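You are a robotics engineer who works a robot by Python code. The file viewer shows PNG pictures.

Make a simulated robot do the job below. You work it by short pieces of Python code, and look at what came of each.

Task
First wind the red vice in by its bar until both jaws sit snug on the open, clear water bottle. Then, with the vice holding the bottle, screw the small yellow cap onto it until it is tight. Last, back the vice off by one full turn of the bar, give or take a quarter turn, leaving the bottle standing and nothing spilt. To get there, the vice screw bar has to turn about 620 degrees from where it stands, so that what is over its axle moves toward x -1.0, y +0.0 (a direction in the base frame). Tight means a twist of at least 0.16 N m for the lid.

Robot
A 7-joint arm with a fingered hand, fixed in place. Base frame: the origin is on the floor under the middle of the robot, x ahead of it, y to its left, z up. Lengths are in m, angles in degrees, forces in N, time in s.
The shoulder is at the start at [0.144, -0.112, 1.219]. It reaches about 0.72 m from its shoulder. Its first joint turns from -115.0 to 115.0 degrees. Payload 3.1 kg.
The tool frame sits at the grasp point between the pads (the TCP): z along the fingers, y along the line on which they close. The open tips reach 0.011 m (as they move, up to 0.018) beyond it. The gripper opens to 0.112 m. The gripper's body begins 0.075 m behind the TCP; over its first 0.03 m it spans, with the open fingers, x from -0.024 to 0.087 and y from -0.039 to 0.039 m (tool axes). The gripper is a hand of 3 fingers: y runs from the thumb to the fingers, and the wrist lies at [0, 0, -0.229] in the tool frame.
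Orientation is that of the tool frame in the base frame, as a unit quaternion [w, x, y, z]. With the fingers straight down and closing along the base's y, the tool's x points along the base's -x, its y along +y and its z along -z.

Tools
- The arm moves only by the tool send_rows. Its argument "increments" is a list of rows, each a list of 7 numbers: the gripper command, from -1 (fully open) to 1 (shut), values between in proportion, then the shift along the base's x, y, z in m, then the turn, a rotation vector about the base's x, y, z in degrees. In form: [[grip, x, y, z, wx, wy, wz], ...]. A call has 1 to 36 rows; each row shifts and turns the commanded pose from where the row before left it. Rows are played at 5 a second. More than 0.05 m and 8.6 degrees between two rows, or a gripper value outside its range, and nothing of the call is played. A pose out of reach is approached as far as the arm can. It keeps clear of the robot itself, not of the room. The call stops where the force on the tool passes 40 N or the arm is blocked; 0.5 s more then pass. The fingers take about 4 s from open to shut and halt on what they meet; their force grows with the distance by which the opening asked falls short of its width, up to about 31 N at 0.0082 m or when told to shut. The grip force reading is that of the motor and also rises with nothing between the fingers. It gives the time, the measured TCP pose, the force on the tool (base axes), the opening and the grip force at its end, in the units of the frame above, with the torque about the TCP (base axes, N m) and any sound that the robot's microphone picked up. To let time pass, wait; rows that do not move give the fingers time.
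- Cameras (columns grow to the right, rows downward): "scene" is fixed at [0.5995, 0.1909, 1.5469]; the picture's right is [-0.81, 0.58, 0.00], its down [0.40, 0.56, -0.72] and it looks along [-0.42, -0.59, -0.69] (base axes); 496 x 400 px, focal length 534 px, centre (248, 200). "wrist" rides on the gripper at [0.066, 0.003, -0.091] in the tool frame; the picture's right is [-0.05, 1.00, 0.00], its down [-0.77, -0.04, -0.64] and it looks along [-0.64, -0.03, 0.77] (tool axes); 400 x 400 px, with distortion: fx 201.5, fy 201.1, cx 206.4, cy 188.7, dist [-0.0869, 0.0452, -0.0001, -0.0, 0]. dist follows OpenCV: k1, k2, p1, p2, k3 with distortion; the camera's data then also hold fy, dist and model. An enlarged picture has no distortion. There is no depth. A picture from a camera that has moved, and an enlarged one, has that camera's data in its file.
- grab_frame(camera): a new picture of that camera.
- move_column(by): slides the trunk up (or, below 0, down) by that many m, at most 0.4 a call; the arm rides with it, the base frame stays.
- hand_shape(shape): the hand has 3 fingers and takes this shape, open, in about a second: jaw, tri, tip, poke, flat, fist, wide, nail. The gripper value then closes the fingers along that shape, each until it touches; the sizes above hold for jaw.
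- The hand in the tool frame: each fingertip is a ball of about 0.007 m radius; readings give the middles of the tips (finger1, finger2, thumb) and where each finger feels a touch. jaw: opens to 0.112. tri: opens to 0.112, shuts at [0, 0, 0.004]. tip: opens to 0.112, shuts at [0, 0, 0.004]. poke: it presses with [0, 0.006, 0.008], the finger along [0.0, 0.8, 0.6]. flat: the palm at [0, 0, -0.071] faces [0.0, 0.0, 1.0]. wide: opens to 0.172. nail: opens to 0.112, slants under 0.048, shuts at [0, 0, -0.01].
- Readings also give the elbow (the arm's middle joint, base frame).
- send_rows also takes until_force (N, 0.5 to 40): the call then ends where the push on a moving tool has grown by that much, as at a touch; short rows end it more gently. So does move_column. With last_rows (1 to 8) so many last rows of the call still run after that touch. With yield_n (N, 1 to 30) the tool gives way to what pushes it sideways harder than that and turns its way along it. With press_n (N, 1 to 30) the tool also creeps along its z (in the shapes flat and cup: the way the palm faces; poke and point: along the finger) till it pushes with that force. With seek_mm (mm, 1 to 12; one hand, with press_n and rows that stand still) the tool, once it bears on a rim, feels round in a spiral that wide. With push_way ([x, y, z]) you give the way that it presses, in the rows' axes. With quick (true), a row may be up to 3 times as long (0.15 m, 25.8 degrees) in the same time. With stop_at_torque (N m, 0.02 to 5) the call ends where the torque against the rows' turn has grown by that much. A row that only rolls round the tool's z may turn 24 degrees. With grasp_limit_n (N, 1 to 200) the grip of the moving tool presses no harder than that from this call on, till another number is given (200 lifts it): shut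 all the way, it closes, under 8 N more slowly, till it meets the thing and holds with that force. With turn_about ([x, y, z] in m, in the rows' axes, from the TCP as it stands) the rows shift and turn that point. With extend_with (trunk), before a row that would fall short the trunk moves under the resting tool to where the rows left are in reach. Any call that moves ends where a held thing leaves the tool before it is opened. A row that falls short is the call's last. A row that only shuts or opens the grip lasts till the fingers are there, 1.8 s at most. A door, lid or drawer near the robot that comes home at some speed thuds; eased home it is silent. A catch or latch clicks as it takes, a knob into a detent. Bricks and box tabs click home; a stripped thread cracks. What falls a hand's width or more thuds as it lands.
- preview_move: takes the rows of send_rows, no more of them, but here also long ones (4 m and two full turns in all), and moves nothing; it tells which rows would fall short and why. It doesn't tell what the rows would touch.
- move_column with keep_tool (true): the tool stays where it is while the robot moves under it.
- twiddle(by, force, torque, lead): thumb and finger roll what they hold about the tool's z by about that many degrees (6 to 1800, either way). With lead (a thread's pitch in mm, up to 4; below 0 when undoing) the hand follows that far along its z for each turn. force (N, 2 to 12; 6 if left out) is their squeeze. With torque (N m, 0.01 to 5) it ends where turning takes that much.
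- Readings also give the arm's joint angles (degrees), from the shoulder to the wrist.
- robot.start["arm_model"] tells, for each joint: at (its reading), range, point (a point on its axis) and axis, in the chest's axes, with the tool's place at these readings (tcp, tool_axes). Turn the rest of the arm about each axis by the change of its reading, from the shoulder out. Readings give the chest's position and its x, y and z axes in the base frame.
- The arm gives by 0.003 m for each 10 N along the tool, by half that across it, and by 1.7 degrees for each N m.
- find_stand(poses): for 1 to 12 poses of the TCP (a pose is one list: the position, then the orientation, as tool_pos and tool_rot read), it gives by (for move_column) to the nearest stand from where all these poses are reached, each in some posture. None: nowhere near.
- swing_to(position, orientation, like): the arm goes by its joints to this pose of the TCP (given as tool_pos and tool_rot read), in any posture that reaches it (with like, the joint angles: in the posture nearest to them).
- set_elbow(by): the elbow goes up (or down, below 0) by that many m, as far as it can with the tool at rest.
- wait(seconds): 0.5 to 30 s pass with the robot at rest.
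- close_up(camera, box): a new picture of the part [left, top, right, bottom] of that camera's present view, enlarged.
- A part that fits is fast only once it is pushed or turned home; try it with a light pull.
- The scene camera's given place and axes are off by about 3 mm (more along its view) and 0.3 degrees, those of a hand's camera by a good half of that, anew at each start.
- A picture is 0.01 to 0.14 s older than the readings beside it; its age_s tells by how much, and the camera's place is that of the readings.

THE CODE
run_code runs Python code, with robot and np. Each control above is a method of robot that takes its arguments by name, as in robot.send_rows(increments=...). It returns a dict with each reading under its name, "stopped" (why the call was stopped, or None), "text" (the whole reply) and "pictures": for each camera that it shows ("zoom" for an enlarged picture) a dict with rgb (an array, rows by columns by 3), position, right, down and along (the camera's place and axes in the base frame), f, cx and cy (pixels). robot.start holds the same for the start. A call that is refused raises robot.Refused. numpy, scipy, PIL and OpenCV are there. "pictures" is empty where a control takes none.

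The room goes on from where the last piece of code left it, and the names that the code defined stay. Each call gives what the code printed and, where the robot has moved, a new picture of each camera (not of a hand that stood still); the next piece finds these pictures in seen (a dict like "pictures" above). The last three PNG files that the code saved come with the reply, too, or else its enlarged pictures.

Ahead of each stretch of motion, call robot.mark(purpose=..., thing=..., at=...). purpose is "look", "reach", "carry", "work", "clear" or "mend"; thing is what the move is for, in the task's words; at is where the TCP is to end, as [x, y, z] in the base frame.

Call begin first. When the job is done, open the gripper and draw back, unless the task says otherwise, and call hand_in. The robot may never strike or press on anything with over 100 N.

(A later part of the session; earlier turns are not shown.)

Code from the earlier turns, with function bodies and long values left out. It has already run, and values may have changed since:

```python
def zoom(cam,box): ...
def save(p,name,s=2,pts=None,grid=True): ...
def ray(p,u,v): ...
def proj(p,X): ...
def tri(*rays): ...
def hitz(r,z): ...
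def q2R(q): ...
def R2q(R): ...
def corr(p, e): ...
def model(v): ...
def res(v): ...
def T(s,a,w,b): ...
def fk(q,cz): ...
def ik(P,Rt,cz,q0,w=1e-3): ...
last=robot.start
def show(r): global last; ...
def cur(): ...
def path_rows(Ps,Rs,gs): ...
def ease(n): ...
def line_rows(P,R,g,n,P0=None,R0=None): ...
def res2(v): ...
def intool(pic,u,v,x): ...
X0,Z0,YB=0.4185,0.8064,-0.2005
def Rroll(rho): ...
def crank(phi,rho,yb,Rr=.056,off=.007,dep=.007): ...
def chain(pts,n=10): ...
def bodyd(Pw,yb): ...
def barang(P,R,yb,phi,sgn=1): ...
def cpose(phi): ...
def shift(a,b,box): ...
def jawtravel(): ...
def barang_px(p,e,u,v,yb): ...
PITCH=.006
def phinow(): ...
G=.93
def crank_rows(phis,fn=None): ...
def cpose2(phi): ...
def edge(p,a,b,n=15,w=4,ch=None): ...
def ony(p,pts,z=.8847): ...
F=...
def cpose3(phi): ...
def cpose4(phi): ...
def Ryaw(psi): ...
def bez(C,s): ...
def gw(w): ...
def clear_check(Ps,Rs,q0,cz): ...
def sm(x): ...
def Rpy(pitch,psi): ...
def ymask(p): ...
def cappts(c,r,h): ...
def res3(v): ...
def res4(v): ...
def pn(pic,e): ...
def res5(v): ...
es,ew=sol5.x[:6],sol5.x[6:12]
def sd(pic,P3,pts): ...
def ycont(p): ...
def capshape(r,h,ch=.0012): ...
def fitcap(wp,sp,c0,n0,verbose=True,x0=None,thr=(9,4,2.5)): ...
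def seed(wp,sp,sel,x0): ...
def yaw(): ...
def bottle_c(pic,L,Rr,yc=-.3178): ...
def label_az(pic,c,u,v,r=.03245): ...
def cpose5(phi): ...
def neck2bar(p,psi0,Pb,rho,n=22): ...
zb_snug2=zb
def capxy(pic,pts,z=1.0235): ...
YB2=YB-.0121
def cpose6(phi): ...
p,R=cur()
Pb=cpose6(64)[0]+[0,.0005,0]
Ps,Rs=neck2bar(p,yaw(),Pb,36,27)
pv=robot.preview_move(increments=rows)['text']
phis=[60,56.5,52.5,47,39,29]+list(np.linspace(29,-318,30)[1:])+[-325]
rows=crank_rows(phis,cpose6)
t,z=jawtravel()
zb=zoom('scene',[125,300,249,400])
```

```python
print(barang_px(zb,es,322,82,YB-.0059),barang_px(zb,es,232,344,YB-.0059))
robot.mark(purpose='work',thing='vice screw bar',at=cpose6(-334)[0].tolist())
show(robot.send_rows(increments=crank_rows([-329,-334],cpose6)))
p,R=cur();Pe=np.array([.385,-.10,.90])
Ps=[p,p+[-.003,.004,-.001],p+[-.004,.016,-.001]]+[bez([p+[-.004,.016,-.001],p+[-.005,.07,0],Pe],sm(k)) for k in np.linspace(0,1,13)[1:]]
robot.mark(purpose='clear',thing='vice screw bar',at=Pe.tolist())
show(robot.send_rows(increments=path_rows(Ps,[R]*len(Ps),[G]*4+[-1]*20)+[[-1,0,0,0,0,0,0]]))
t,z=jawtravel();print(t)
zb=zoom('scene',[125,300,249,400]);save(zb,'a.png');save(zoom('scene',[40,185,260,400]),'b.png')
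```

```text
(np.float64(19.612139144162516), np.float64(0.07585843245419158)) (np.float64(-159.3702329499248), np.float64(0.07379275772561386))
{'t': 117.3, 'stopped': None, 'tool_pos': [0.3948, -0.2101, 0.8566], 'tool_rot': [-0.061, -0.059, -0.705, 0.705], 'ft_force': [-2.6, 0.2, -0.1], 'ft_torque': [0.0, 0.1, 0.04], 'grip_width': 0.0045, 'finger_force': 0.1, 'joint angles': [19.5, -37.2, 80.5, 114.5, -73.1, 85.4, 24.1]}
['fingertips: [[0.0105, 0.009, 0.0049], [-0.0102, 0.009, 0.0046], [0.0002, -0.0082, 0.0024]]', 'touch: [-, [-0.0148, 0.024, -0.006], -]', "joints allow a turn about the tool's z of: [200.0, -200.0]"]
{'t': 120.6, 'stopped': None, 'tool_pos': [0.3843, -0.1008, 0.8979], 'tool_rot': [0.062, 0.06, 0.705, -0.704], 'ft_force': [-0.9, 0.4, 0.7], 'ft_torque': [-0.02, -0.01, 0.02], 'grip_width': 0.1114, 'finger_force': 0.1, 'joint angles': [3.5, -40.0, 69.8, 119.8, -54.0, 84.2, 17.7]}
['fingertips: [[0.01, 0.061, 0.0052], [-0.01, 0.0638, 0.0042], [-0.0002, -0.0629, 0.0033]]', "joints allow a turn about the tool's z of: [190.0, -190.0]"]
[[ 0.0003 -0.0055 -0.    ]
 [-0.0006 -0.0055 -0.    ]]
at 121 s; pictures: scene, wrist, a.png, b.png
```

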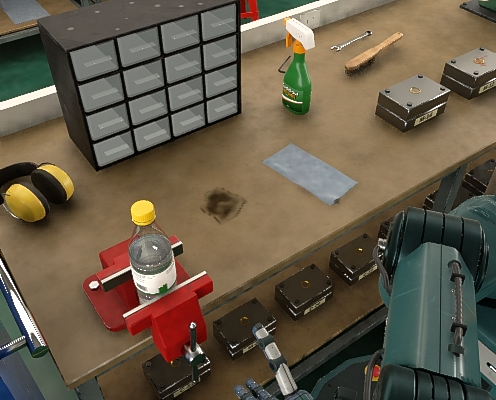

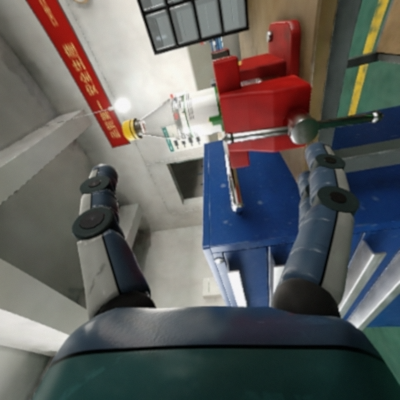

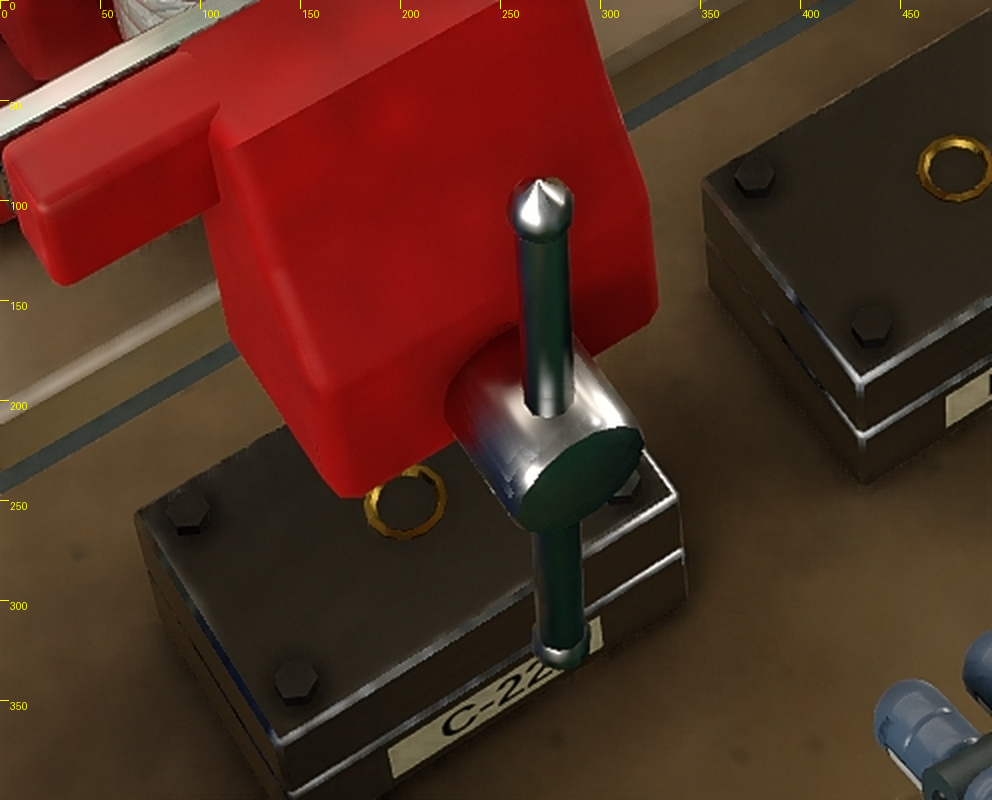

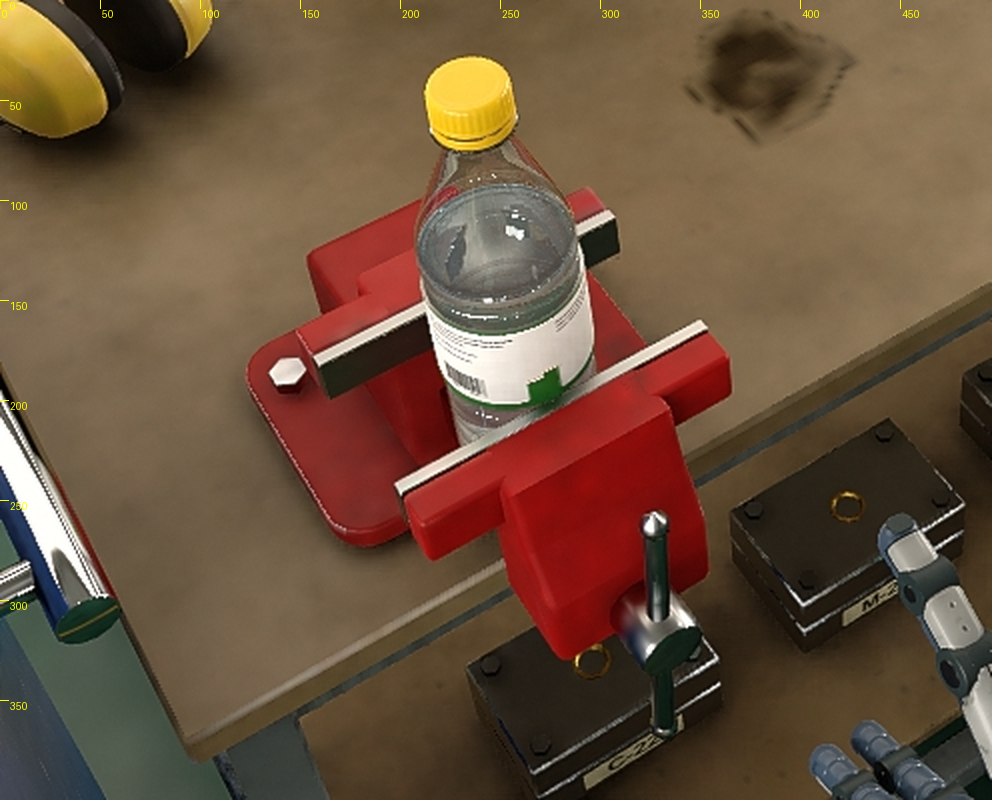

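Request:
hand_in()

```text
Handed in.
```

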